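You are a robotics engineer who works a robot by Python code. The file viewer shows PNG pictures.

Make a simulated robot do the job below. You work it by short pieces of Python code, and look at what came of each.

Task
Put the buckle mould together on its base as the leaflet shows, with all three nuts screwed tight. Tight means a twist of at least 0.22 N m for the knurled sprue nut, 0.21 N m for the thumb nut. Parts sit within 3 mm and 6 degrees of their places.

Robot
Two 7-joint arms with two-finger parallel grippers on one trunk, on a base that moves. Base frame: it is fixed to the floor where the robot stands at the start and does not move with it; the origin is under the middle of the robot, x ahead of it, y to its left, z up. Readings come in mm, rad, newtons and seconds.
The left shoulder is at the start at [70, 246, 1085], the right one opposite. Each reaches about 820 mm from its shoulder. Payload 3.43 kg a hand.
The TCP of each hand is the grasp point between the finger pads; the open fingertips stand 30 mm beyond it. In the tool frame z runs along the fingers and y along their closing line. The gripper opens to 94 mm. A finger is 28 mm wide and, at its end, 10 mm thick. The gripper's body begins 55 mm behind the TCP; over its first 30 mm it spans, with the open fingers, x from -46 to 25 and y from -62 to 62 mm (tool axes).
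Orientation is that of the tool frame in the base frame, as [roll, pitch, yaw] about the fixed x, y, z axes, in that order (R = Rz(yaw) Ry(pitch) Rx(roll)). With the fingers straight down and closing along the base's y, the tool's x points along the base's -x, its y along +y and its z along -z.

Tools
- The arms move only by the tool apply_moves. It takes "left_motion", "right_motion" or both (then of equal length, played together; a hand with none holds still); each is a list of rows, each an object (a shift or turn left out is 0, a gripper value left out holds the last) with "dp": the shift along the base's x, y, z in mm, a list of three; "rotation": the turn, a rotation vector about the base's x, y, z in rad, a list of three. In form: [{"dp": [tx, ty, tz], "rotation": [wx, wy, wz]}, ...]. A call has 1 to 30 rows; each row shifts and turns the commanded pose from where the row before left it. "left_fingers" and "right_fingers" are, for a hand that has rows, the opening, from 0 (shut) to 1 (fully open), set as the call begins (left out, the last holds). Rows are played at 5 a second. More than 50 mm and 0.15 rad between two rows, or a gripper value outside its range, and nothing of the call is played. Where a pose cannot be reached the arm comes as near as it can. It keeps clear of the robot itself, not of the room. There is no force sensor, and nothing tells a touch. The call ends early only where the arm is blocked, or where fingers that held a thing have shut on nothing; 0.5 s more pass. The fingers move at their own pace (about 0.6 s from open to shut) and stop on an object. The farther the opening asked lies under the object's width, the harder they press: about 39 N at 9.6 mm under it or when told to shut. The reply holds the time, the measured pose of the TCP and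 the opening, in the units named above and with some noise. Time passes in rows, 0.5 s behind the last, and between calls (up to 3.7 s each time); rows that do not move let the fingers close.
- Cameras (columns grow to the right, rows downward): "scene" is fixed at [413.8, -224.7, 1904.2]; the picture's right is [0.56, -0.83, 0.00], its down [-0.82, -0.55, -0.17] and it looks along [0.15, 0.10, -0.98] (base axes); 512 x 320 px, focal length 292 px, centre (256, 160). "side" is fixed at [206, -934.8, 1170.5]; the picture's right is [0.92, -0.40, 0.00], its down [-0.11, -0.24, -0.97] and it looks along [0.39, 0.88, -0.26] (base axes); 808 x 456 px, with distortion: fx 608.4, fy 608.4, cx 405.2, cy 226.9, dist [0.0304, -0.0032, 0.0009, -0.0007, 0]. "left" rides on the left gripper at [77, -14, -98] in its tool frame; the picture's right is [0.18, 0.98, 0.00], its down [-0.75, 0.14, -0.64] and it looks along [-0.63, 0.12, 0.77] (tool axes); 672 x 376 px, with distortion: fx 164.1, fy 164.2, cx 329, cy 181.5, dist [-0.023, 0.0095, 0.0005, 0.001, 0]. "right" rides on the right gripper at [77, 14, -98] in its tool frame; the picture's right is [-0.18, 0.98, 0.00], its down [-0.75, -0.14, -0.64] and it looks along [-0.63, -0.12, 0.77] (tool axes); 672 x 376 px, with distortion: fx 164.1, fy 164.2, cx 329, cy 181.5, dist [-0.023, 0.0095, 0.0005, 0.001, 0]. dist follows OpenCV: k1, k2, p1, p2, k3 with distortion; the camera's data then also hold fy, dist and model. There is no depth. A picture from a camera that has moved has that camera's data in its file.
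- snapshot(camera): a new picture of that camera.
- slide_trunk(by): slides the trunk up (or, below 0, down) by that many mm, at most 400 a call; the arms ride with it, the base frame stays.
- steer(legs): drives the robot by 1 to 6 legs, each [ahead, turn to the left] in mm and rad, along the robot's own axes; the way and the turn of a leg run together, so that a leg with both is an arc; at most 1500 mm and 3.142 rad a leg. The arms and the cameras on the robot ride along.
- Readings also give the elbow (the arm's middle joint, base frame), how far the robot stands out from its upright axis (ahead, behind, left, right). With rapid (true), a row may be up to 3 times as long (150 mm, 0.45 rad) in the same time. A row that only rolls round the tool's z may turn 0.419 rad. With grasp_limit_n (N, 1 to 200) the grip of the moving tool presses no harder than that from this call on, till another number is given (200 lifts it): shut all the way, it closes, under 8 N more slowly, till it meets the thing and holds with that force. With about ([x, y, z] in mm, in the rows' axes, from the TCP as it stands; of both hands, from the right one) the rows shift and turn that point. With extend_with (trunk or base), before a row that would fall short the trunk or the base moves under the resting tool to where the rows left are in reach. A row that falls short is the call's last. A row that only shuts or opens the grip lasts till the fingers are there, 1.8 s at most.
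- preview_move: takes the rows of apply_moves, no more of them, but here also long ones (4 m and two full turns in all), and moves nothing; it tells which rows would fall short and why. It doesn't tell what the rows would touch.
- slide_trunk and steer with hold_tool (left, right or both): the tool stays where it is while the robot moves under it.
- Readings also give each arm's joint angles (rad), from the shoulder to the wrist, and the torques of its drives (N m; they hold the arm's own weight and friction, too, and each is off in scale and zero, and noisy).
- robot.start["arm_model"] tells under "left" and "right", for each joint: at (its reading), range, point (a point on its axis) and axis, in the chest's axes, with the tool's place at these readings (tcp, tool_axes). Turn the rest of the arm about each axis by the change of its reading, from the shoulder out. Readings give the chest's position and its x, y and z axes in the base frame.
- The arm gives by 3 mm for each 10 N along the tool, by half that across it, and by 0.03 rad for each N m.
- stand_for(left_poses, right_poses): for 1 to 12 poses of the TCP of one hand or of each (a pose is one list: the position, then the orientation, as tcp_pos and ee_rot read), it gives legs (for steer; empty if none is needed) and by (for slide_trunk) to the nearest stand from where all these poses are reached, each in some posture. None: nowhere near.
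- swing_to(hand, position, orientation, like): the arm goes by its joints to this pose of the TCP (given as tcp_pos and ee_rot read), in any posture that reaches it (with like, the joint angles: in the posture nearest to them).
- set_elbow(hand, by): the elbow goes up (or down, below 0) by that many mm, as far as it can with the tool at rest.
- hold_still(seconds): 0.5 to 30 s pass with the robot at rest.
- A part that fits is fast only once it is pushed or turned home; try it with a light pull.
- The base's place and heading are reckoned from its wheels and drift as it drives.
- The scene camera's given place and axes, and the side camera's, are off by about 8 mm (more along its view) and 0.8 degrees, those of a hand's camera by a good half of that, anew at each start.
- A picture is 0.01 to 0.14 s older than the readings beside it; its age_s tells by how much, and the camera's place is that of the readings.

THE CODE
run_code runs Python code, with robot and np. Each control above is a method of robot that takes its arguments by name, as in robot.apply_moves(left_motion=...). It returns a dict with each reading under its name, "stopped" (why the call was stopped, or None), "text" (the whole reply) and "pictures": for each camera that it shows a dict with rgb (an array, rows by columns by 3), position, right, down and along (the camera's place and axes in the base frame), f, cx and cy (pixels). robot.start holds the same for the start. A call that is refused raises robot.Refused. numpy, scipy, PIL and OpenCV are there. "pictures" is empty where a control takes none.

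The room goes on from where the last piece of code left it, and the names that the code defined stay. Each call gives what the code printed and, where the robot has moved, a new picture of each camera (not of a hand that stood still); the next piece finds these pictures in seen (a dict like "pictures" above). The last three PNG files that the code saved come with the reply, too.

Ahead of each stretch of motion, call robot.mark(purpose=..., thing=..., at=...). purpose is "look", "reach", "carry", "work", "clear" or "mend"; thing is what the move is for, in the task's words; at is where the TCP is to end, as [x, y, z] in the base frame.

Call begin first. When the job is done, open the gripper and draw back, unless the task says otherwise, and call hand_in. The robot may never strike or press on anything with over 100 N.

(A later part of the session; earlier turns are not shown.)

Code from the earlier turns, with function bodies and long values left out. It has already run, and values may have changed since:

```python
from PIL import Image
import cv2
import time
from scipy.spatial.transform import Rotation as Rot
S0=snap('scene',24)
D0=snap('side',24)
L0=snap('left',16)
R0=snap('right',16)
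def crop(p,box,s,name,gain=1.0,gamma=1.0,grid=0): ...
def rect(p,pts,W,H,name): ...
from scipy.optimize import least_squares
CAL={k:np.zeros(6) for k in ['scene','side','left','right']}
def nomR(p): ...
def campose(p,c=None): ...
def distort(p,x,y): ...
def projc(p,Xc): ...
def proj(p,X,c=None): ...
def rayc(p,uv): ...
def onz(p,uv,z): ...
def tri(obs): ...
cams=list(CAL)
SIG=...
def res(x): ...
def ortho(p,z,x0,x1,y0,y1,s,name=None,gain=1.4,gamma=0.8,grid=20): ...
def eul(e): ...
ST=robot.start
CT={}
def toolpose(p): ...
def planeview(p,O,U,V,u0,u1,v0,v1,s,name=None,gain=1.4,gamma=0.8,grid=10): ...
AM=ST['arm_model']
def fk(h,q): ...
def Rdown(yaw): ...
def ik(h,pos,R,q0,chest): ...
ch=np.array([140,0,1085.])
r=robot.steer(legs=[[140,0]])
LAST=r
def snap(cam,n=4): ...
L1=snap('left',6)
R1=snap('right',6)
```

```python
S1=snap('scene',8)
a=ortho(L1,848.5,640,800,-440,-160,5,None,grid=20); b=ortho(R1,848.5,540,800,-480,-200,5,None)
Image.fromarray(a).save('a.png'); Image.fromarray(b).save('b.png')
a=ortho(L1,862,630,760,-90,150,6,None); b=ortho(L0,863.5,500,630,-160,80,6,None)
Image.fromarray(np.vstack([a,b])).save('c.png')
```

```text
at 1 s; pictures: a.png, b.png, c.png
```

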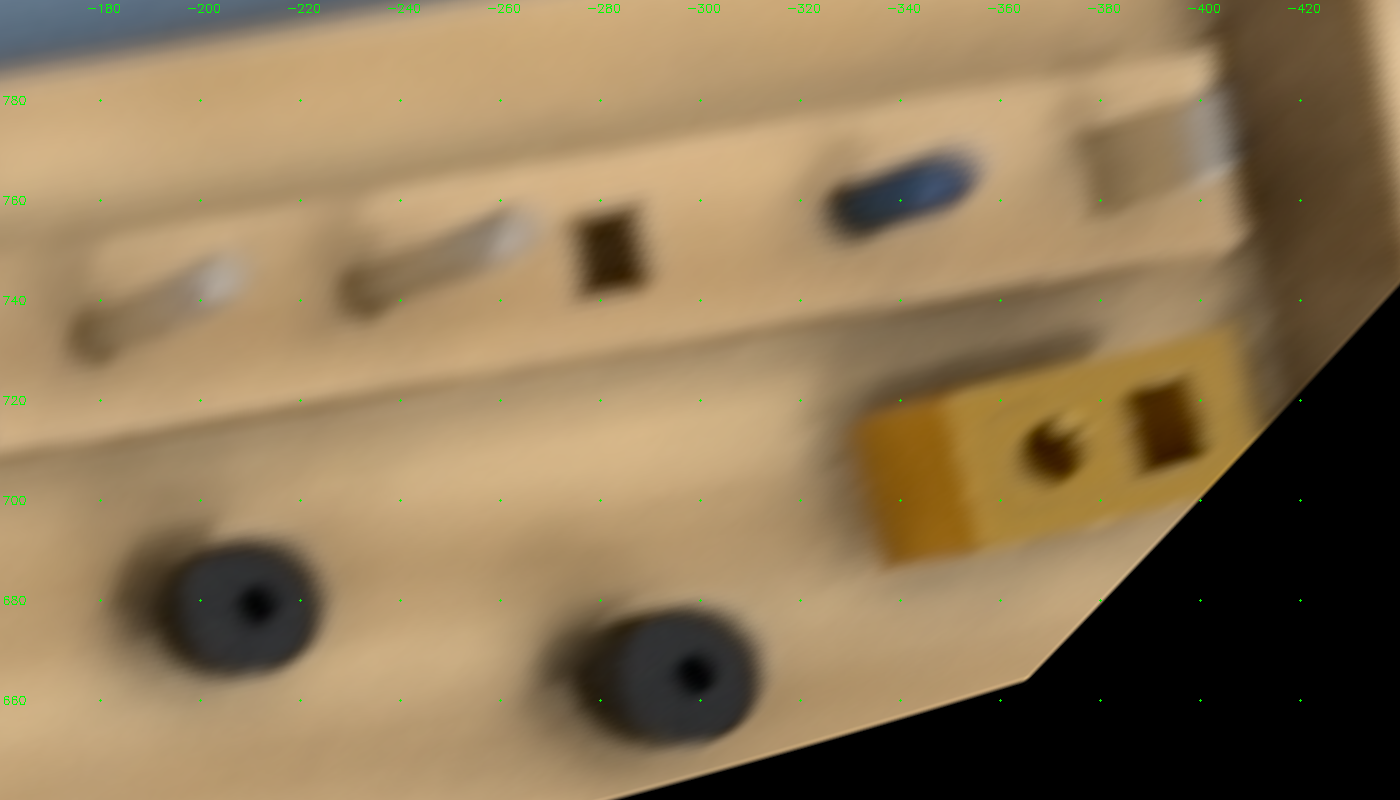

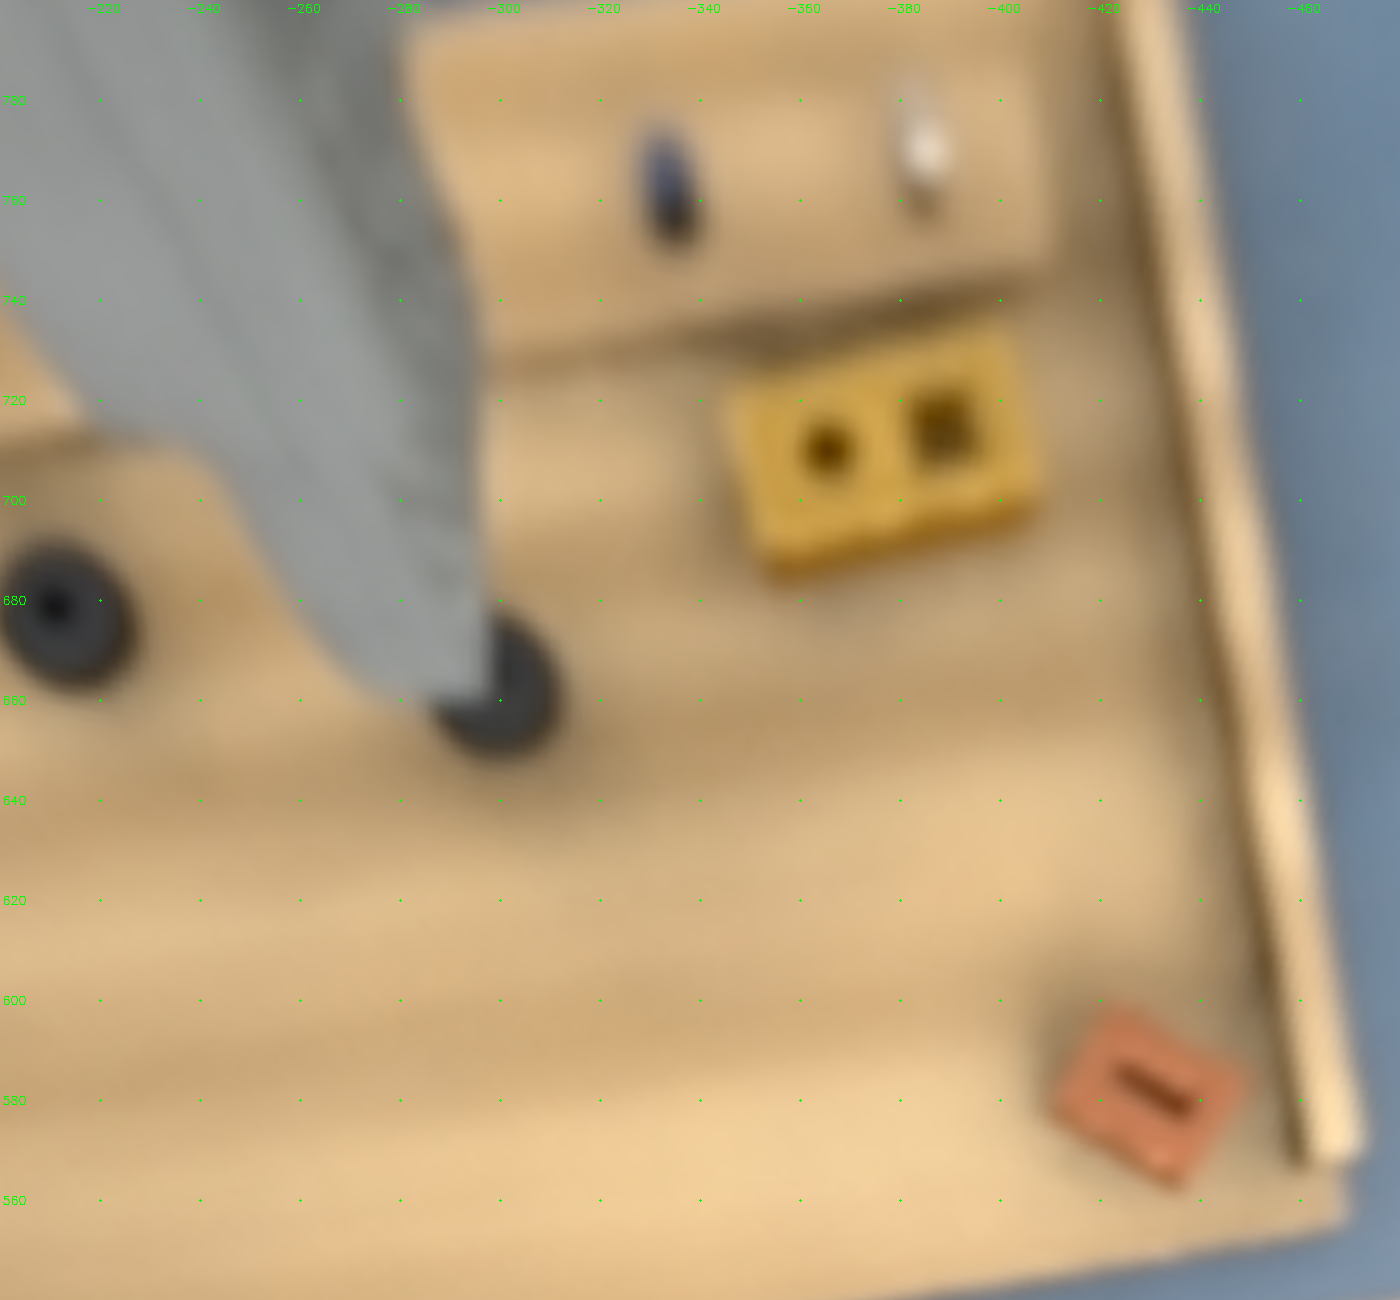

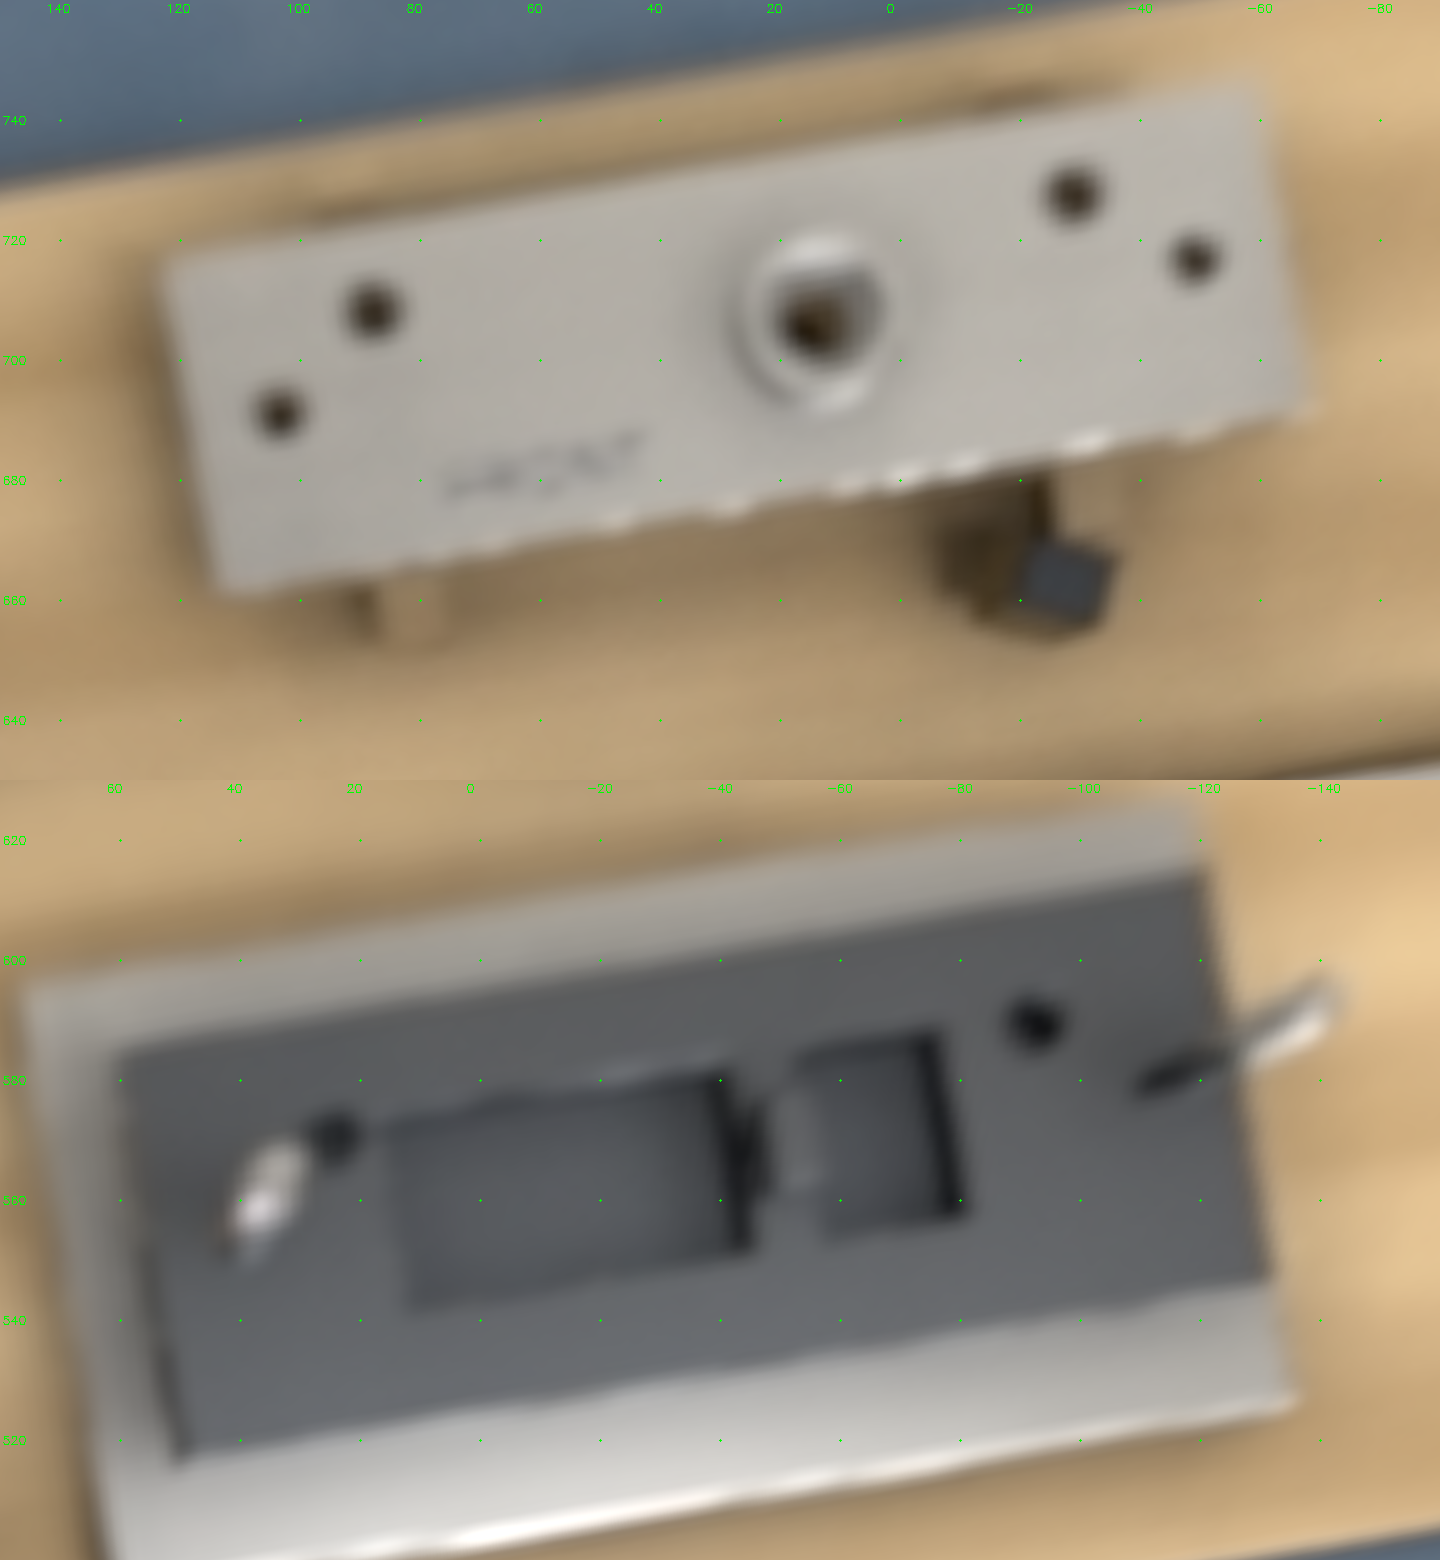

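```python
from scipy.spatial import cKDTree
from scipy.ndimage import map_coordinates, gaussian_filter1d
def rv(v): return cv2.Rodrigues(np.array(v,float))[0]
def Rz(d): return rv([0,0,np.radians(d)])
for h,sg in [('left',-1),('right',1)]:
    a=np.radians(10.6)*sg; t=np.radians(40)
    al=np.array([-np.sin(t)*np.cos(a),-np.sin(t)*np.sin(a),np.cos(t)]); ri=np.array([-np.sin(a),np.cos(a),0])
    CT[h]=(np.stack([ri,np.cross(al,ri),al],1),np.array([77,14.4*sg,-98.]))
TH={};PRI={}
def par(n,v,s):
    TH[n]=float(v); PRI[n]=(float(v),s)
for k in cams:
    for i in range(6): par(f'c_{k}{i}',0,SIG[k][i]); TH[f'c_{k}{i}']=CAL[k][i]
def vec(T,pre,n=6): return np.array([T[pre+str(i)] for i in range(n)])
PICS={}
def addpic(name,p,objs,sp=0.45,sr=0.001):
    p['name']=name; p['objs']=list(objs); h=p['cam']
    if h in('left','right'):
        Rt,tt=toolpose(p); rd=p['read']
        R2=eul(rd[h+'_ee_rot']); t2=np.array(rd[h+'_tcp_pos'])
        p['Tm']=(Rot.from_matrix(np.stack([Rt,R2])).mean().as_matrix(),(tt+t2)/2); p['w']=rd[h+'_width']
        for i in range(6): par(f'p_{name}_{i}',0,sp if i<3 else sr)
    p['img']=cv2.GaussianBlur(np.sqrt(np.maximum(p['f32'],0)+8)*20,(0,0),0.5)
    PICS[name]=p; return p
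def tool(p,T=None):
    T=T or TH; R,t=p['Tm']; d=vec(T,f"p_{p['name']}_"); return rv(d[3:])@R,t+d[:3]
def campose(p,T=None):
    T=T or TH; h=p['cam']; c=vec(T,'c_'+h)
    if 'Tm' in p:
        R,t=tool(p,T); Rc,tc=CT[h]; t=t+R@tc; R=R@Rc
    else: R,t=nomR(p),np.array(p['position'])
    return R@rv(c[3:]),t+R@c[:3]
# shapes: list of edges (kind,name,data) and solids
def seg(a,b,n): 
    s=((np.arange(n)+.5)/n)[:,None]; a=np.array(a,float);b=np.array(b,float); d=b-a
    return a+s*d,np.tile(d/np.linalg.norm(d),(n,1))
def rectE(nm,cx,cy,a,b,z,na,nb):
    x0,x1,y0,y1=cx-a/2,cx+a/2,cy-b/2,cy+b/2
    return [(nm+'N',)+seg((x0,y0,z),(x0,y1,z),nb),(nm+'F',)+seg((x1,y0,z),(x1,y1,z),nb),(nm+'R',)+seg((x0,y0,z),(x1,y0,z),na),(nm+'L',)+seg((x0,y1,z),(x1,y1,z),na)]
def vertE(nm,cx,cy,a,b,z0,z1,n):
    return [(nm+str(i),)+seg((cx+sx*a/2,cy+sy*b/2,z0),(cx+sx*a/2,cy+sy*b/2,z1),n) for i,(sx,sy) in enumerate([(-1,-1),(-1,1),(1,1),(1,-1)])]
def circE(nm,cx,cy,r,z,n):
    a=np.arange(n)*2*np.pi/n
    return [(nm,np.stack([cx+r*np.cos(a),cy+r*np.sin(a),np.full(n,z)],1),np.stack([-np.sin(a),np.cos(a),0*a],1))]
def cylE(nm,cx,cy,r,z0,z1,n,eye):
    d=np.array([cx-eye[0],cy-eye[1]]); D=np.linalg.norm(d); d/=D; q=np.array([-d[1],d[0]]); s=min(r/D,.99); c=np.sqrt(1-s*s)
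    out=[]
    for k,sg in enumerate((-1,1)):
        o=np.array([cx,cy])+r*(sg*c*q-s*d); out.append((nm+str(k),)+seg((*o,z0),(*o,z1),n))
    return out
def box(cx,cy,a,b,z0,z1): return ('b',np.array([cx-a/2,cy-b/2,z0]),np.array([cx+a/2,cy+b/2,z1]))
def cyl(cx,cy,r,z0,z1): return ('c',cx,cy,r,z0,z1)
for n,v,s in [('zt',830,5),('bl_a',69,2),('bl_b',184,2),('bl_h',33,2),('bp_a',109,2),('bp_b',210,2),('bp_h',13,2),('pk_a',32,1),('pk1_y',20,2),('pk1_b',57,2),('pk2_y',-31,2),('pk2_b',24,2),('pk_d',12,4),
 ('dh_x',14,1),('dh_y',58.5,1),('dh_r',4.5,1),('st_y',77,1),('st_r',3.3,1),('st_h',42,3),
 ('tp_a',56,2),('tp_b',184,2),('tp_h',17,3),('tp_z',16,3),('tp_dr',4.6,1),('tp_sr',4,1),('tp_cy',-14,2),('tp_cr',9,1),('tp_br',14,1),('tp_bh',3,2),
 ('y_a',31,1),('y_b',56,2),('y_h',18,2),('y_ry',11,2),('y_r',5.5,1),('y_sy',-12,2),('y_sa',15,1),('y_sb',13,1),
 ('r_a',31,1),('r_b',23,2),('r_sa',17,2),('r_sb',6,1),('r_sy',0,2),('r_sx',0,1),
 ('tn_r',13.5,1),('tn_h',18,2),('tn_hr',3.5,1),('tn_z',6,2),('sn_r',19,1),('sn_h',20,2),('sn_hr',6.5,1),
 ('sq_a',14,1),('sq_b',12,1),('sq_h',30,2),('rk_a',38,3),('rk_b',255,5),('rk_h',14,2),('rk_sy',-2,3)]: par(n,v,s)
def sh_mould(T,eye):
    H=T['bl_h'];E=rectE('bl',0,0,T['bl_a'],T['bl_b'],H,20,45)+rectE('blb',0,0,T['bl_a'],T['bl_b'],T['bp_h'],12,30)+rectE('bp',0,0,T['bp_a'],T['bp_b'],T['bp_h'],20,35)+rectE('bpb',0,0,T['bp_a'],T['bp_b'],0,20,35)
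    E+=rectE('p1',0,T['pk1_y'],T['pk_a'],T['pk1_b'],H,12,22)+rectE('p2',0,T['pk2_y'],T['pk_a'],T['pk2_b'],H,12,10)+vertE('v',0,0,T['bl_a'],T['bl_b'],T['bp_h'],H,6)
    S=[box(0,0,T['bl_a'],T['bl_b'],0,H),box(0,0,T['bp_a'],T['bp_b'],-5,T['bp_h'])]
    for k,sg in (('L',1),('R',-1)):
        E+=circE('o_dh'+k,T['dh_x'],sg*T['dh_y'],T['dh_r'],H,20)+cylE('o_st'+k,0,sg*T['st_y'],T['st_r'],H+3,H+T['st_h']-3,12,eye)
        S.append(cyl(0,sg*T['st_y'],T['st_r'],H,H+T['st_h']))
    return E,S
def sh_plate(T,eye):
    H=T['tp_h'];E=rectE('t',0,0,T['tp_a'],T['tp_b'],H,16,45)+rectE('b',0,0,T['tp_a'],T['tp_b'],0,12,30)+vertE('v',0,0,T['tp_a'],T['tp_b'],0,H,5)
    for k,sg in (('L',1),('R',-1)): E+=circE('o_d'+k,T['dh_x'],sg*T['dh_y'],T['tp_dr'],H,20)+circE('o_s'+k,0,sg*T['st_y'],T['tp_sr'],H,20)
    E+=circE('o_c',0,T['tp_cy'],T['tp_cr'],H+T['tp_bh'],28)
    return E,[box(0,0,T['tp_a'],T['tp_b'],0,H)]
def sh_yellow(T,eye):
    H=T['y_h'];a,b=T['y_a'],T['y_b']
    return rectE('t',0,0,a,b,H,12,22)+rectE('b',0,0,a,b,0,12,22)+vertE('v',0,0,a,b,0,H,7)+circE('o_r',0,T['y_ry'],T['y_r'],H,20)+rectE('o_s',0,T['y_sy'],T['y_sa'],T['y_sb'],H,6,6),[box(0,0,a,b,0,H)]
def sh_red(T,eye):
    H=T['y_h'];a,b=T['r_a'],T['r_b']
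    return rectE('t',0,0,a,b,H,12,10)+rectE('b',0,0,a,b,0,12,10)+vertE('v',0,0,a,b,0,H,7)+rectE('o_s',T['r_sx'],T['r_sy'],T['r_sa'],T['r_sb'],H,8,3),[box(0,0,a,b,0,H)]
def sh_tn(T,eye):
    H=T['tn_h']; return circE('t',0,0,T['tn_r'],H-1,32)+circE('b',0,0,T['tn_r'],T['tn_z'],32)+circE('o_h',0,0,T['tn_hr'],H,16)+cylE('s',0,0,T['tn_r'],T['tn_z'],H-1,4,eye),[cyl(0,0,T['tn_r'],T['tn_z'],H-1)]
def sh_sn(T,eye):
    H=T['sn_h']; return circE('t',0,0,T['sn_r'],H-.5,40)+circE('b',0,0,T['sn_r'],0.5,40)+circE('o_h',0,0,T['sn_hr'],H,20)+cylE('s',0,0,T['sn_r'],1,H-1,6,eye),[cyl(0,0,T['sn_r'],0,H-.5)]
def sh_sq(T,eye):
    H=T['sq_h'];a,b=T['sq_a'],T['sq_b']
    return rectE('t',0,0,a,b,H,7,7)+rectE('b',0,0,a,b,0,7,7)+vertE('v',0,0,a,b,0,H,12),[box(0,0,a,b,0,H)]
def sh_rack(T,eye):
    H=T['rk_h'];a,b=T['rk_a'],T['rk_b']
    return rectE('t',0,0,a,b,H,8,50)+rectE('b',0,0,a,b,0,8,50)+rectE('o_s',0,T['rk_sy'],T['rk_sa'],T['rk_sb'],H,6,6),[box(0,0,a,b,0,H)]
par('rk_sa',16,2);par('rk_sb',13,2)
OBJ={}
def addobj(n,shape,x,y,yaw,zf=lambda T:T['zt'],s=4,sy=3):
    par(n+'.x',x,s);par(n+'.y',y,s);par(n+'.a',yaw,sy)
    OBJ[n]=dict(shape=shape,pose=lambda T,p=None,n=n,zf=zf:(Rz(T[n+'.a']),np.array([T[n+'.x'],T[n+'.y'],zf(T)])))
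addobj('M',sh_mould,565.6,-35.6,9.3); addobj('P',sh_plate,703,27.3,9.4,lambda T:T['zt']+T['tp_z'])
addobj('Y',sh_yellow,711,-377,14); addobj('R',sh_red,581,-430.5,60); addobj('T1',sh_tn,678,-211,0,sy=.01); addobj('T2',sh_tn,664,-298,0,sy=.01)
addobj('SN',sh_sn,490.5,102,0,sy=.01); addobj('Q',sh_sq,663,-28,75,sy=6); addobj('K',sh_rack,749.5,-282,9.3)
def hit(S,X,e,sh=0.35):
    d=e-X; t0=np.full(len(X),1e-9); t1=np.ones(len(X))
    with np.errstate(all='ignore'):
        if S[0]=='b':
            a=(S[1]+sh-X)/d; b=(S[2]-sh-X)/d
            t0=np.maximum(t0,np.minimum(a,b).max(1)); t1=np.minimum(t1,np.maximum(a,b).min(1)); return t0<t1
        _,cx,cy,r,z0,z1=S; a=(z0+sh-X[:,2])/d[:,2]; b=(z1-sh-X[:,2])/d[:,2]
        o=X[:,:2]-[cx,cy]; A=(d[:,:2]**2).sum(1); B=(o*d[:,:2]).sum(1); C=(o**2).sum(1)-(r-sh)**2; D=B*B-A*C; q=np.sqrt(np.maximum(D,0))
        t0=np.maximum.reduce([t0,np.minimum(a,b),(-B-q)/A]); t1=np.minimum.reduce([t1,np.maximum(a,b),(-B+q)/A]); return (D>0)&(t0<t1)
def gripsolids(w):
    S=[box(-10.5,0,71,124,-200,-55),box(0,0,100,100,-400,-100)]
    for sg in(-1,1): S+=[box(0,sg*(w/2+5),28,10,0,30),box(0,sg*(w/2+7.5),33,15,-56,1)]
    return S
def geom(p,T,o):
    R,t=OBJ[o]['pose'](T,p); e=campose(p,T)[1]; E,S=OBJ[o]['shape'](T,R.T@(e-t))
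    return R,t,E,S
def visible(p,X,G,skipgrip=False):
    e=campose(p)[1]; v=np.ones(len(X),bool)
    for R,t,E,S in G:
        Xl=(X-t)@R; el=R.T@(e-t)
        for s in S: v&=~hit(s,Xl,el)
    rd=p['read']
    for h in('left','right'):
        if h==p['cam'] and skipgrip: continue
        R,t=tool(p) if h==p['cam'] else (eul(rd[h+'_ee_rot']),np.array(rd[h+'_tcp_pos']))
        for s in gripsolids(rd[h+'_width']): v&=~hit(s,(X-t)@R,R.T@(e-t),-1.5 if h==p['cam'] else -3)
    return v
SKIP={'M':('bpb','blb'),'K':('b',)}
def detect(p,rng=2.5,sep=3.0,thr=2.0):
    G=[geom(p,TH,o) for o in p['objs']]; X=[];Tn=[];ids=[];on=[];ix=[];nm=[];k=0
    for j,(R,t,E,S) in enumerate(G):
        c=0
        for n,P_,T_ in E:
            X.append(P_@R.T+t);Tn.append(T_@R.T);ids+=[k]*len(P_);on+=[j]*len(P_);ix+=list(range(c,c+len(P_)));nm+=[n]*len(P_);c+=len(P_);k+=1
    X=np.vstack(X);Tn=np.vstack(Tn);ids,on,ix,nm=map(np.array,(ids,on,ix,nm))
    Rc,e=campose(p); v=visible(p,X,G)
    isf=np.array([p['objs'][j].startswith('F_') for j in on])
    if isf.any(): v[isf]=visible(p,X[isf],G,True)
    Xc=(X-e)@Rc; v&=(Xc[:,2]>5)&(np.hypot(Xc[:,0],Xc[:,1])<2.4*Xc[:,2])
    uv=proj(p,X); Hh,W=p['img'].shape[:2]; v&=(uv[:,0]>4)&(uv[:,1]>4)&(uv[:,0]<W-5)&(uv[:,1]<Hh-5)
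    X,Tn,ids,on,ix,nm,uv=[a[v] for a in (X,Tn,ids,on,ix,nm,uv)]
    tg=proj(p,X+0.2*Tn)-uv; tg/=np.linalg.norm(tg,axis=1)[:,None]+1e-12; nr=np.stack([-tg[:,1],tg[:,0]],1)
    ok=np.array([not any(n.startswith(s) for s in tuple(SKIP.get(p['objs'][j],()))+tuple(p.get('skip',{}).get(p['objs'][j],()))) for n,j in zip(nm,on)],bool)
    tr=cKDTree(uv)
    for i,L in enumerate(tr.query_ball_point(uv,7)):
        L=np.array(L); L=L[ids[L]!=ids[i]]
        if nm[i].startswith('o_'): L=np.array([l for l in L if nm[l][:3]!=nm[i][:3]],int)
        if len(L):
            d=uv[L]-uv[i]; pa=np.abs(tg[L]@tg[i])>0.8
            if ((np.abs(d@nr[i])<sep)&pa&(np.abs(d@tg[i])<5)).any() or (np.linalg.norm(d,axis=1)<1.6).any(): ok[i]=False
    s=np.arange(-rng-1.5,rng+1.51,0.125)
    q=(uv[:,None,None,:]+s[None,:,None,None]*nr[:,None,None,:]+np.array([-.7,0,.7])[None,None,:,None]*tg[:,None,None,:])
    pr=np.stack([map_coordinates(p['img'][...,c],[q[...,1],q[...,0]],order=3,mode='nearest').mean(2) for c in range(3)],-1)
    g=np.sqrt((gaussian_filter1d(pr,3,axis=1,order=1)**2).mean(-1))*8
    lm=np.zeros_like(g,bool); lm[:,1:-1]=(g[:,1:-1]>=g[:,:-2])&(g[:,1:-1]>g[:,2:]); lm&=(np.abs(s)<=rng)
    sc=np.where(lm,g*np.exp(-.5*(s/(rng*.6))**2),0); j=sc.argmax(1); I=np.arange(len(j)); j=np.clip(j,1,len(s)-2)
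    a,b,c=g[I,j-1],g[I,j],g[I,j+1]; off=s[j]+0.125*np.clip(.5*(a-c)/(a-2*b+c-1e-9),-1,1)
    ok&=(sc.max(1)>0)&(b>thr)&(b>0.5*g.max(1))
    p['vis']=uv; p['obs']={}
    for jj,o in enumerate(p['objs']):
        m=ok&(on==jj)
        if m.any(): p['obs'][o]=dict(ix=ix[m],uv=(uv+off[:,None]*nr)[m],nr=nr[m],w=np.minimum(1,b[m]/7)/0.6,nm=nm[m])
def ores(p,o,T):
    ob=p['obs'][o]; R,t,E,S=geom(p,T,o); X=np.vstack([e[1] for e in E])[ob['ix']]@R.T+t
    return ((proj(p,X,T)-ob['uv'])*ob['nr']).sum(1)
class Tr(dict):
    def __getitem__(s,k): s.used.add(k); return dict.__getitem__(s,k)
def solve(pics,free=lambda n:True,it=2,c=0.5):
    global COV
    for _ in range(it):
        blocks=[];allp={}
        for p in pics:
            for o in p['obs']:
                T=Tr(TH);T.used=set(); r=ores(p,o,T); us=[n for n in T.used if free(n)]; T=dict(TH); J=[]
                for n in us:
                    h=1e-5 if PRI[n][1]<0.05 else 1e-3; T[n]+=h; J.append((ores(p,o,T)-r)/h); T[n]=TH[n]; allp.setdefault(n,len(allp))
                if us: blocks.append((np.array([allp[n] for n in us]),np.array(J).T,r,p['obs'][o]['w']*p.get('wt',1)))
        N=len(allp); ns=list(allp); d=np.zeros(N)
        if not N: return
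        for k in range(6):
            A=np.diag([1/PRI[n][1]**2 for n in ns]); b=np.array([(PRI[n][0]-TH[n])/PRI[n][1]**2 for n in ns])
            for I,J,r,w in blocks:
                rr=r+J@d[I]; cc=c*(3 if k<2 else 1); W=w*w/(1+(rr/cc)**2); A[np.ix_(I,I)]+=J.T@(J*W[:,None]); b[I]-=J.T@(W*r)
            d=np.linalg.solve(A,b)
        for n,x in zip(ns,d): TH[n]+=x
    COV=dict(zip(ns,np.sqrt(np.diag(np.linalg.inv(A)))))
def fit(pics,free=lambda n:True,rngs=(3,2,1.5)):
    for rg in rngs:
        for p in pics: detect(p,rg)
        solve(pics,free,1)
def show(p,objs,s=None,name=None,gain=1.5,gamma=0.75,m=10,box_=None,dots=True):
    uv=np.vstack([p['obs'][o]['uv'] for o in objs if o in p['obs']]) if box_ is None else None
    Hh,W=p['img'].shape[:2]
    x0,y0,x1,y1=box_ or (max(0,int(uv[:,0].min()-m)),max(0,int(uv[:,1].min()-m)),min(W,int(uv[:,0].max()+m)),min(Hh,int(uv[:,1].max()+m)))
    s=s or min(1400/(x1-x0),1000/(y1-y0),12)
    a=crop(p,(x0,y0,x1,y1),s,None,gain,gamma)
    if dots:
        for u,v in p['vis']: cv2.circle(a,(int((u-x0+.5)*s),int((v-y0+.5)*s)),1,(0,255,0),-1)
        for o in p['obs']:
            for u,v in p['obs'][o]['uv']: cv2.circle(a,(int((u-x0+.5)*s),int((v-y0+.5)*s)),1,(255,0,0),-1)
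    if name: Image.fromarray(a).save(name)
    return a
def pr(*pre):
    print('; '.join(f"{n}={TH[n]*(1000 if PRI[n][1]<0.05 else 1):.2f}" for n in TH if n.startswith(pre)))
for p in (S0,D0,L0,R0): p['read']={k:v for k,v in ST.items() if k!='pictures'}
CUR=['M','P','Y','R','T1','T2','SN','Q','K']
addpic('S0',S0,CUR);addpic('D0',D0,CUR);addpic('L0',L0,CUR,2.5,.003);addpic('R0',R0,CUR,2.5,.003);addpic('L1',L1,CUR,1.5,.002);addpic('R1',R1,CUR,1.5,.002)
t=time.time(); fit(list(PICS.values()),rngs=(2.5,2,1.5,1.5)); print(time.time()-t)
pr('')
show(L0,['M','SN'],name='a.png'); show(D0,['M','P','Y','R'],name='b.png'); show(L1,['Y','P'],name='c.png')
```

```text
4.154879570007324
c_scene0=1.95; c_scene1=5.04; c_scene2=11.75; c_scene3=-9.94; c_scene4=-0.37; c_scene5=-6.69; c_side0=6.32; c_side1=-0.38; c_side2=-10.18; c_side3=-2.27; c_side4=4.52; c_side5=-4.53; c_left0=-0.01; c_left1=-1.36; c_left2=-3.09; c_left3=-0.35; c_left4=3.84; c_left5=10.59; c_right0=1.54; c_right1=0.41; c_right2=0.80; c_right3=0.22; c_right4=-7.59; c_right5=-1.11; zt=831.56; bl_a=69.71; bl_b=183.12; bl_h=31.25; bp_a=109.58; bp_b=207.55; bp_h=12.01; pk_a=31.82; pk1_y=20.06; pk1_b=61.61; pk2_y=-31.10; pk2_b=23.25; pk_d=12.00; dh_x=14.06; dh_y=59.20; dh_r=4.14; st_y=77.27; st_r=3.36; st_h=42.00; tp_a=58.06; tp_b=185.30; tp_h=17.46; tp_z=11.95; tp_dr=3.96; tp_sr=3.59; tp_cy=-13.59; tp_cr=8.61; tp_br=14.00; tp_bh=6.73; y_a=31.40; y_b=58.47; y_h=16.73; y_ry=11.18; y_r=5.25; y_sy=-11.89; y_sa=15.51; y_sb=12.65; r_a=31.97; r_b=22.34; r_sa=16.27; r_sb=6.11; r_sy=0.44; r_sx=0.21; tn_r=13.46; tn_h=15.30; tn_hr=3.44; tn_z=5.65; sn_r=18.30; sn_h=17.17; sn_hr=6.36; sq_a=13.85; sq_b=12.90; sq_h=27.09; rk_a=40.58; rk_b=258.05; rk_h=11.35; rk_sy=-2.69; rk_sa=15.85; rk_sb=13.10; M.x=566.16; M.y=-35.91; M.a=9.47; P.x=703.36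; P.y=27.91; P.a=9.41; Y.x=710.53; Y.y=-376.62; Y.a=13.14; R.x=580.77; R.y=-431.09; R.a=60.76; T1.x=678.10; T1.y=-209.99; T1.a=0.00; T2.x=664.06; T2.y=-297.01; T2.a=0.00; SN.x=491.06; SN.y=102.30; SN.a=-0.00; Q.x=663.36; Q.y=-28.01; Q.a=77.07; K.x=749.53; K.y=-281.86; K.a=9.53; p_L0_0=0.61; p_L0_1=-0.39; p_L0_2=-0.06; p_L0_3=-1.06; p_L0_4=1.61; p_L0_5=0.46; p_R0_0=0.54; p_R0_1=0.11; p_R0_2=-0.43; p_R0_3=-0.83; p_R0_4=0.32; p_R0_5=-1.20; p_L1_0=-0.75; p_L1_1=0.04; p_L1_2=0.14; p_L1_3=1.56; p_L1_4=-0.63; p_L1_5=-0.82; p_R1_0=0.03; p_R1_1=0.31; p_R1_2=0.13; p_R1_3=-0.40; p_R1_4=0.05; p_R1_5=0.03
at 1 s; pictures: a.png, b.png, c.png
```

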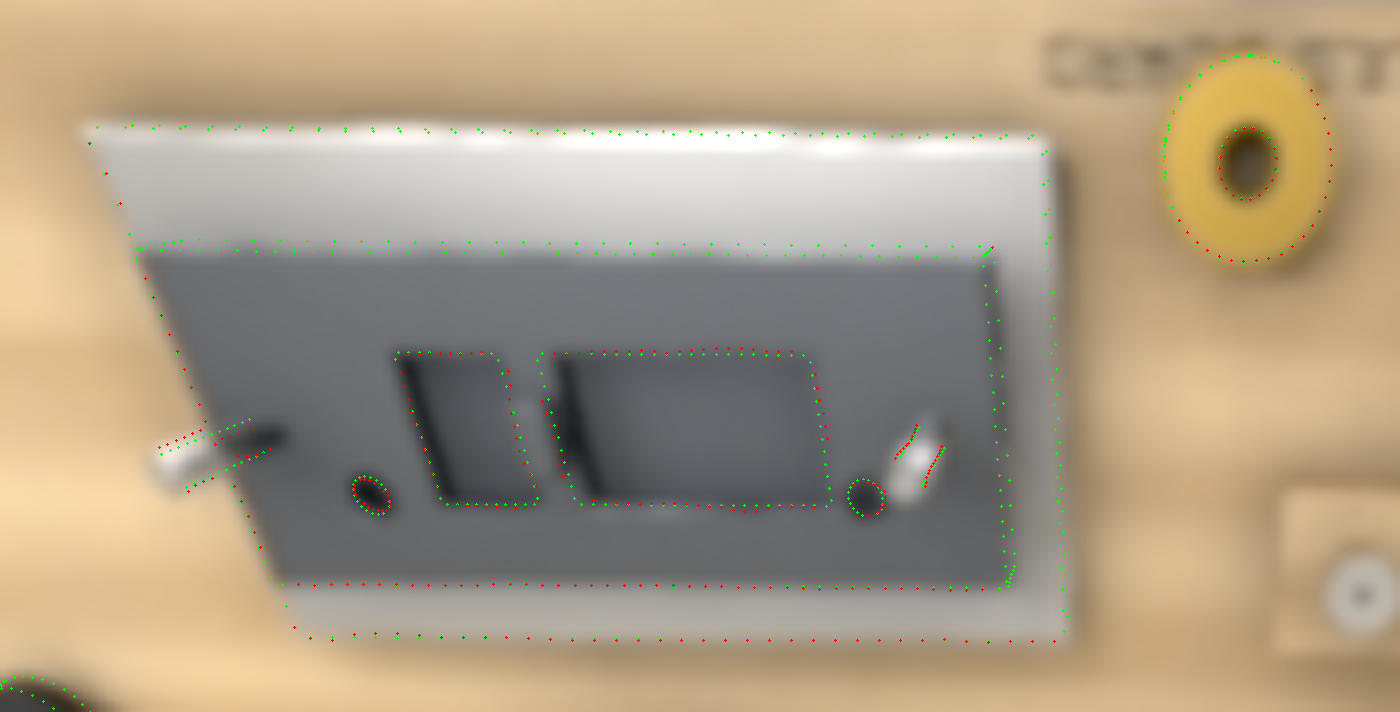

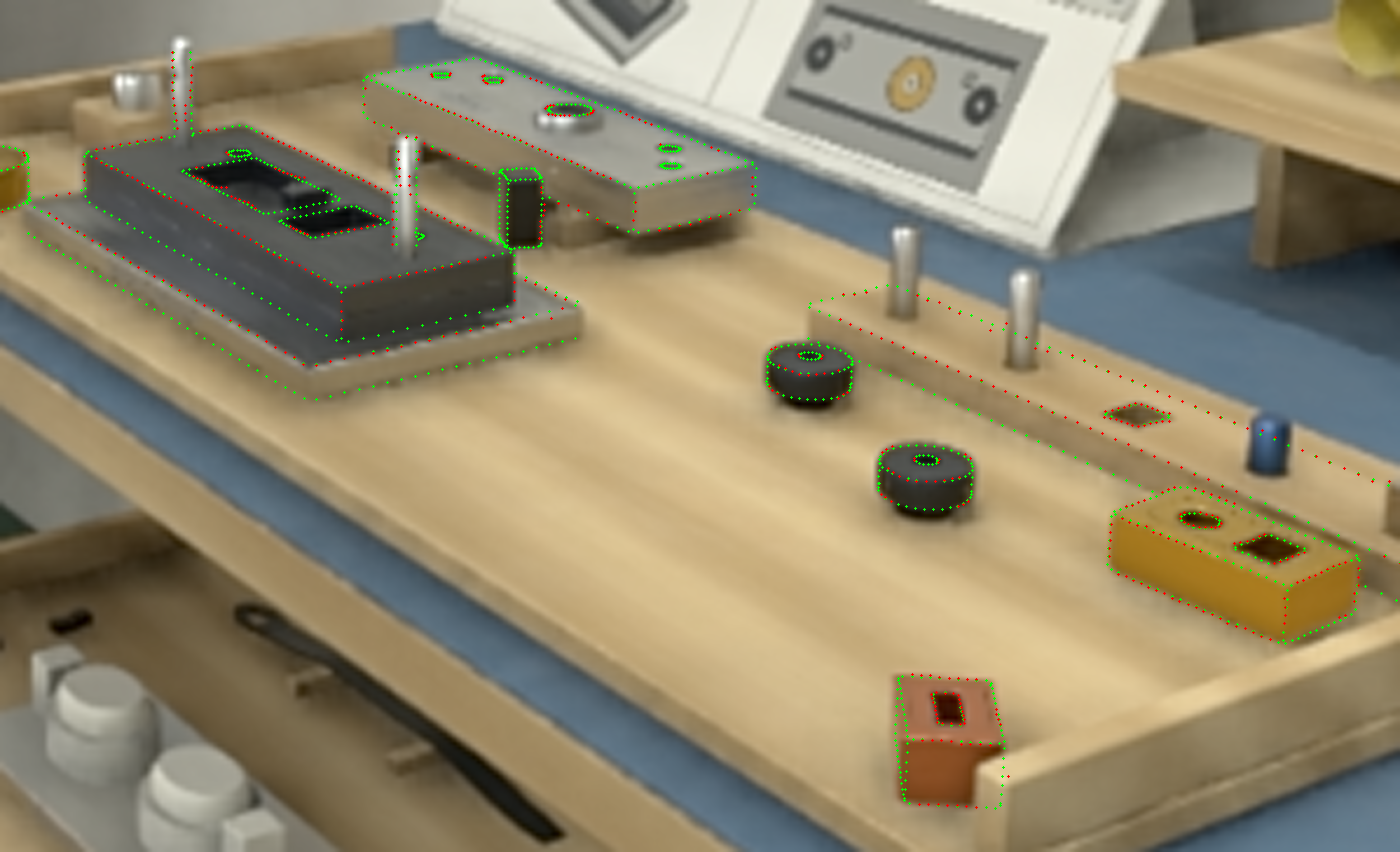

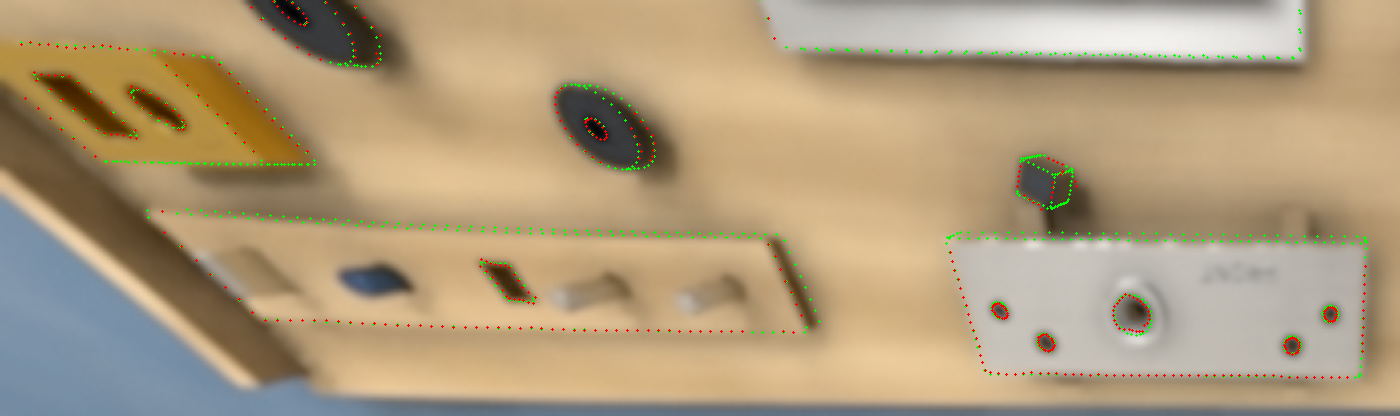

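```python
from scipy.interpolate import PchipInterpolator
def pose(h,r=None):
    r=r or LAST; return eul(r[h+'_ee_rot']),np.array(r[h+'_tcp_pos'],float)
def ypr(R):
    z=R[:,2]; tilt=np.cross([0,0,-1.],z); Ry=rv(-tilt)@R
    return np.degrees(np.arctan2(-Ry[1,0],-Ry[0,0])),tilt[:2]*1000
CMD={'left':dict(p=np.array([695.,100.,1098.]),yaw=0.05,tilt=np.zeros(2)),'right':dict(p=np.array([559.7,-399.9,1103.5]),yaw=0.05,tilt=np.zeros(2))}
LOG=[]
def Rcmd(yaw,tilt): return rv([tilt[0],tilt[1],0])@Rdown(yaw)
def mkrows(h,wps,v=42,w=0.135,n=None,ease=True):
    # wps: list of (x,y,z,yaw[,tiltx,tilty]); corners are rounded by a monotone spline
    c=CMD[h]; K=[np.r_[c['p'],c['yaw'],c['tilt']]]
    for q in wps:
        q=np.array(q,float); K.append(np.r_[q,K[-1][len(q):]])
    K=np.array(K); cost=lambda D:np.maximum(np.linalg.norm(D[:,:3],axis=1)/v,np.sqrt(np.radians(D[:,3])**2+(D[:,4:]**2).sum(1))/w)+1e-6
    s=np.r_[0,np.cumsum(cost(np.diff(K,axis=0)))]; f=PchipInterpolator(s,K,axis=0)
    ss=np.linspace(0,s[-1],600); Q=f(ss); L=np.r_[0,np.cumsum(cost(np.diff(Q,axis=0)))]
    m=n or (int(np.ceil(L[-1]+0.95)) if (ease and L[-1]>1.5) else max(1,int(np.ceil(L[-1]-0.01))))
    wt=np.ones(m)
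    if ease and m>2: wt[0]=wt[-1]=0.5
    u=np.r_[0,np.cumsum(wt)]/wt.sum()*L[-1]; Q=f(np.interp(u,L,ss))
    rows=[dict(dp=(b[:3]-a[:3]).tolist(),rotation=Rot.from_matrix(Rcmd(b[3],b[4:])@Rcmd(a[3],a[4:]).T).as_rotvec().tolist()) for a,b in zip(Q[:-1],Q[1:])]
    return rows,Q
def status(h):
    R,t=pose(h); y,tl=ypr(R); c=CMD[h]
    print(h,'t=%.1f'%LAST['time_s'],'pos',t,'err',t-c['p'],'yaw %.2f (%.2f)'%(y,(y-c['yaw']+180)%360-180),'tilt',tl,'w',LAST[h+'_width'],'\n   q',LAST[h+'_joint angles'],'tq',LAST[h+'_joint torques'],'chest',LAST['chest position'],LAST['chest axes'][2],'stopped',LAST['stopped'])
def go(right=None,left=None,rw=None,lw=None,v=42,w=0.135,lim=None,pre=0,post=0,ease=True,preview=False,quiet=False,n=None):
    global LAST
    W={h:x for h,x in (('right',right),('left',left)) if x is not None}
    n=n or max(len(mkrows(h,x,v,w,ease=ease)[0]) if len(x) else 1 for h,x in W.items())
    kw={};Qs={}
    for h,x in W.items():
        if len(x): rows,Qs[h]=mkrows(h,x,v,w,n,ease)
        else: rows=[dict(dp=[0,0,0])]*n
        kw[h+'_motion']=[dict(dp=[0,0,0])]*pre+rows+[dict(dp=[0,0,0])]*post
    if preview: print(n,robot.preview_move(**kw)['text']); return Qs
    if rw is not None: kw['right_fingers']=rw/94
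    if lw is not None: kw['left_fingers']=lw/94
    if lim: kw['grasp_limit_n']=lim
    LAST=robot.apply_moves(**kw)
    for h,Q in Qs.items(): CMD[h]=dict(p=Q[-1,:3].copy(),yaw=Q[-1,3],tilt=Q[-1,4:].copy())
    LOG.append(({h:dict(CMD[h]) for h in CMD},{k:v_ for k,v_ in LAST.items() if k!='pictures'}))
    if LAST['stopped']: print('STOPPED',LAST['text'])
    if not quiet:
        for h in W: status(h)
    return LAST
def sh_mould(T,eye):
    H=T['bl_h'];E=rectE('bl',0,0,T['bl_a'],T['bl_b'],H,20,45)+rectE('blb',0,0,T['bl_a'],T['bl_b'],T['bp_h'],12,30)+rectE('bp',0,0,T['bp_a'],T['bp_b'],T['bp_h'],20,35)+rectE('bpb',0,0,T['bp_a'],T['bp_b'],0,20,35)
    for n,P_,T_ in rectE('p1',0,T['pk1_y'],T['pk_a'],T['pk1_b'],H,16,22)+rectE('p2',0,T['pk2_y'],T['pk_a'],T['pk2_b'],H,16,10):
        if n in('p1R','p2L'): k=[0,1,2,13,14,15]; P_,T_=P_[k],T_[k]
        E.append((n,P_,T_))
    E+=vertE('v',0,0,T['bl_a'],T['bl_b'],T['bp_h'],H,6)
    S=[box(0,0,T['bl_a'],T['bl_b'],0,H),box(0,0,T['bp_a'],T['bp_b'],-5,T['bp_h'])]
    for k,sg in (('L',1),('R',-1)):
        E+=circE('o_dh'+k,T['dh_x'],sg*T['dh_y'],T['dh_r'],H,20)+cylE('o_st'+k,0,sg*T['st_y'],T['st_r'],H+3,H+T['st_h']-3,12,eye)
        S.append(cyl(0,sg*T['st_y'],T['st_r'],H,H+T['st_h']))
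    return E,S
OBJ['M']['shape']=sh_mould; par('pk1_y',21.5,2); par('pk1_b',58.5,2)
go(right=[(690,-380,960,12),(710.5,-376.6,903,13.1)],preview=True)
robot.mark(purpose='reach',thing='yellow insert',at=[710.5,-376.6,871])
go(right=[(690,-380,960,12),(710.5,-376.6,903,13.1)],rw=70)
print(LAST['text'])
R2=addpic('R2',snap('right',6),CUR); detect(R2,4); show(R2,['Y'],name='a.png',m=30)
```

```text
8 every row is in reach
right t=3.6 pos [ 713.6 -374.4  902.8] err [ 3.1  2.2 -0.2] yaw 13.15 (0.05) tilt [-1.49  3.76] w 70.1 
   q [2.306, 0.0, -0.375, 1.4, 0.644, -1.138, -0.37] tq [12.99, -2.54, -2.96, -5.48, 0.03, 0.11, -0.09] chest [143.3, -0.1, 1085.4] [-0.0001, -0.0001, 1.0] stopped None
time_s: 3.6
left_tcp_pos: [697.7, 98.8, 1097.4]
left_ee_rot: [-3.14, 0.001, -3.139]
left_width: 94.2
left_joint angles: [2.615, -0.096, 0.323, 1.225, 0.417, -1.662, 0.843]
left_joint torques: [13.65, 4.67, 2.78, -8.75, 0.29, 0.03, -0.07]
left_elbow: [382.8, 209.7, 1319.4]
right_tcp_pos: [713.6, -374.4, 902.8]
right_ee_rot: [-3.141, -0.004, -2.912]
right_width: 70.1
right_joint angles: [2.306, 0.0, -0.375, 1.4, 0.644, -1.138, -0.37]
right_joint torques: [12.99, -2.54, -2.96, -5.48, 0.03, 0.11, -0.09]
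right_elbow: [447.0, -259.2, 1258.0]
right joints allow a turn about the tool's z of: [3.491, -3.491]
trunk travel left (down, up): [-665.0, 175.0]
robot x, y, heading: [144.2, 1.1, 0.002]
stands out: [621.0, 272.0, 309.0, 432.0]
chest position: [143.3, -0.1, 1085.4]
chest axes: [[1.0, 0.0022, 0.0001], [-0.0022, 1.0, 0.0001], [-0.0001, -0.0001, 1.0]]
at 4 s; pictures: scene, right, side, a.png
```

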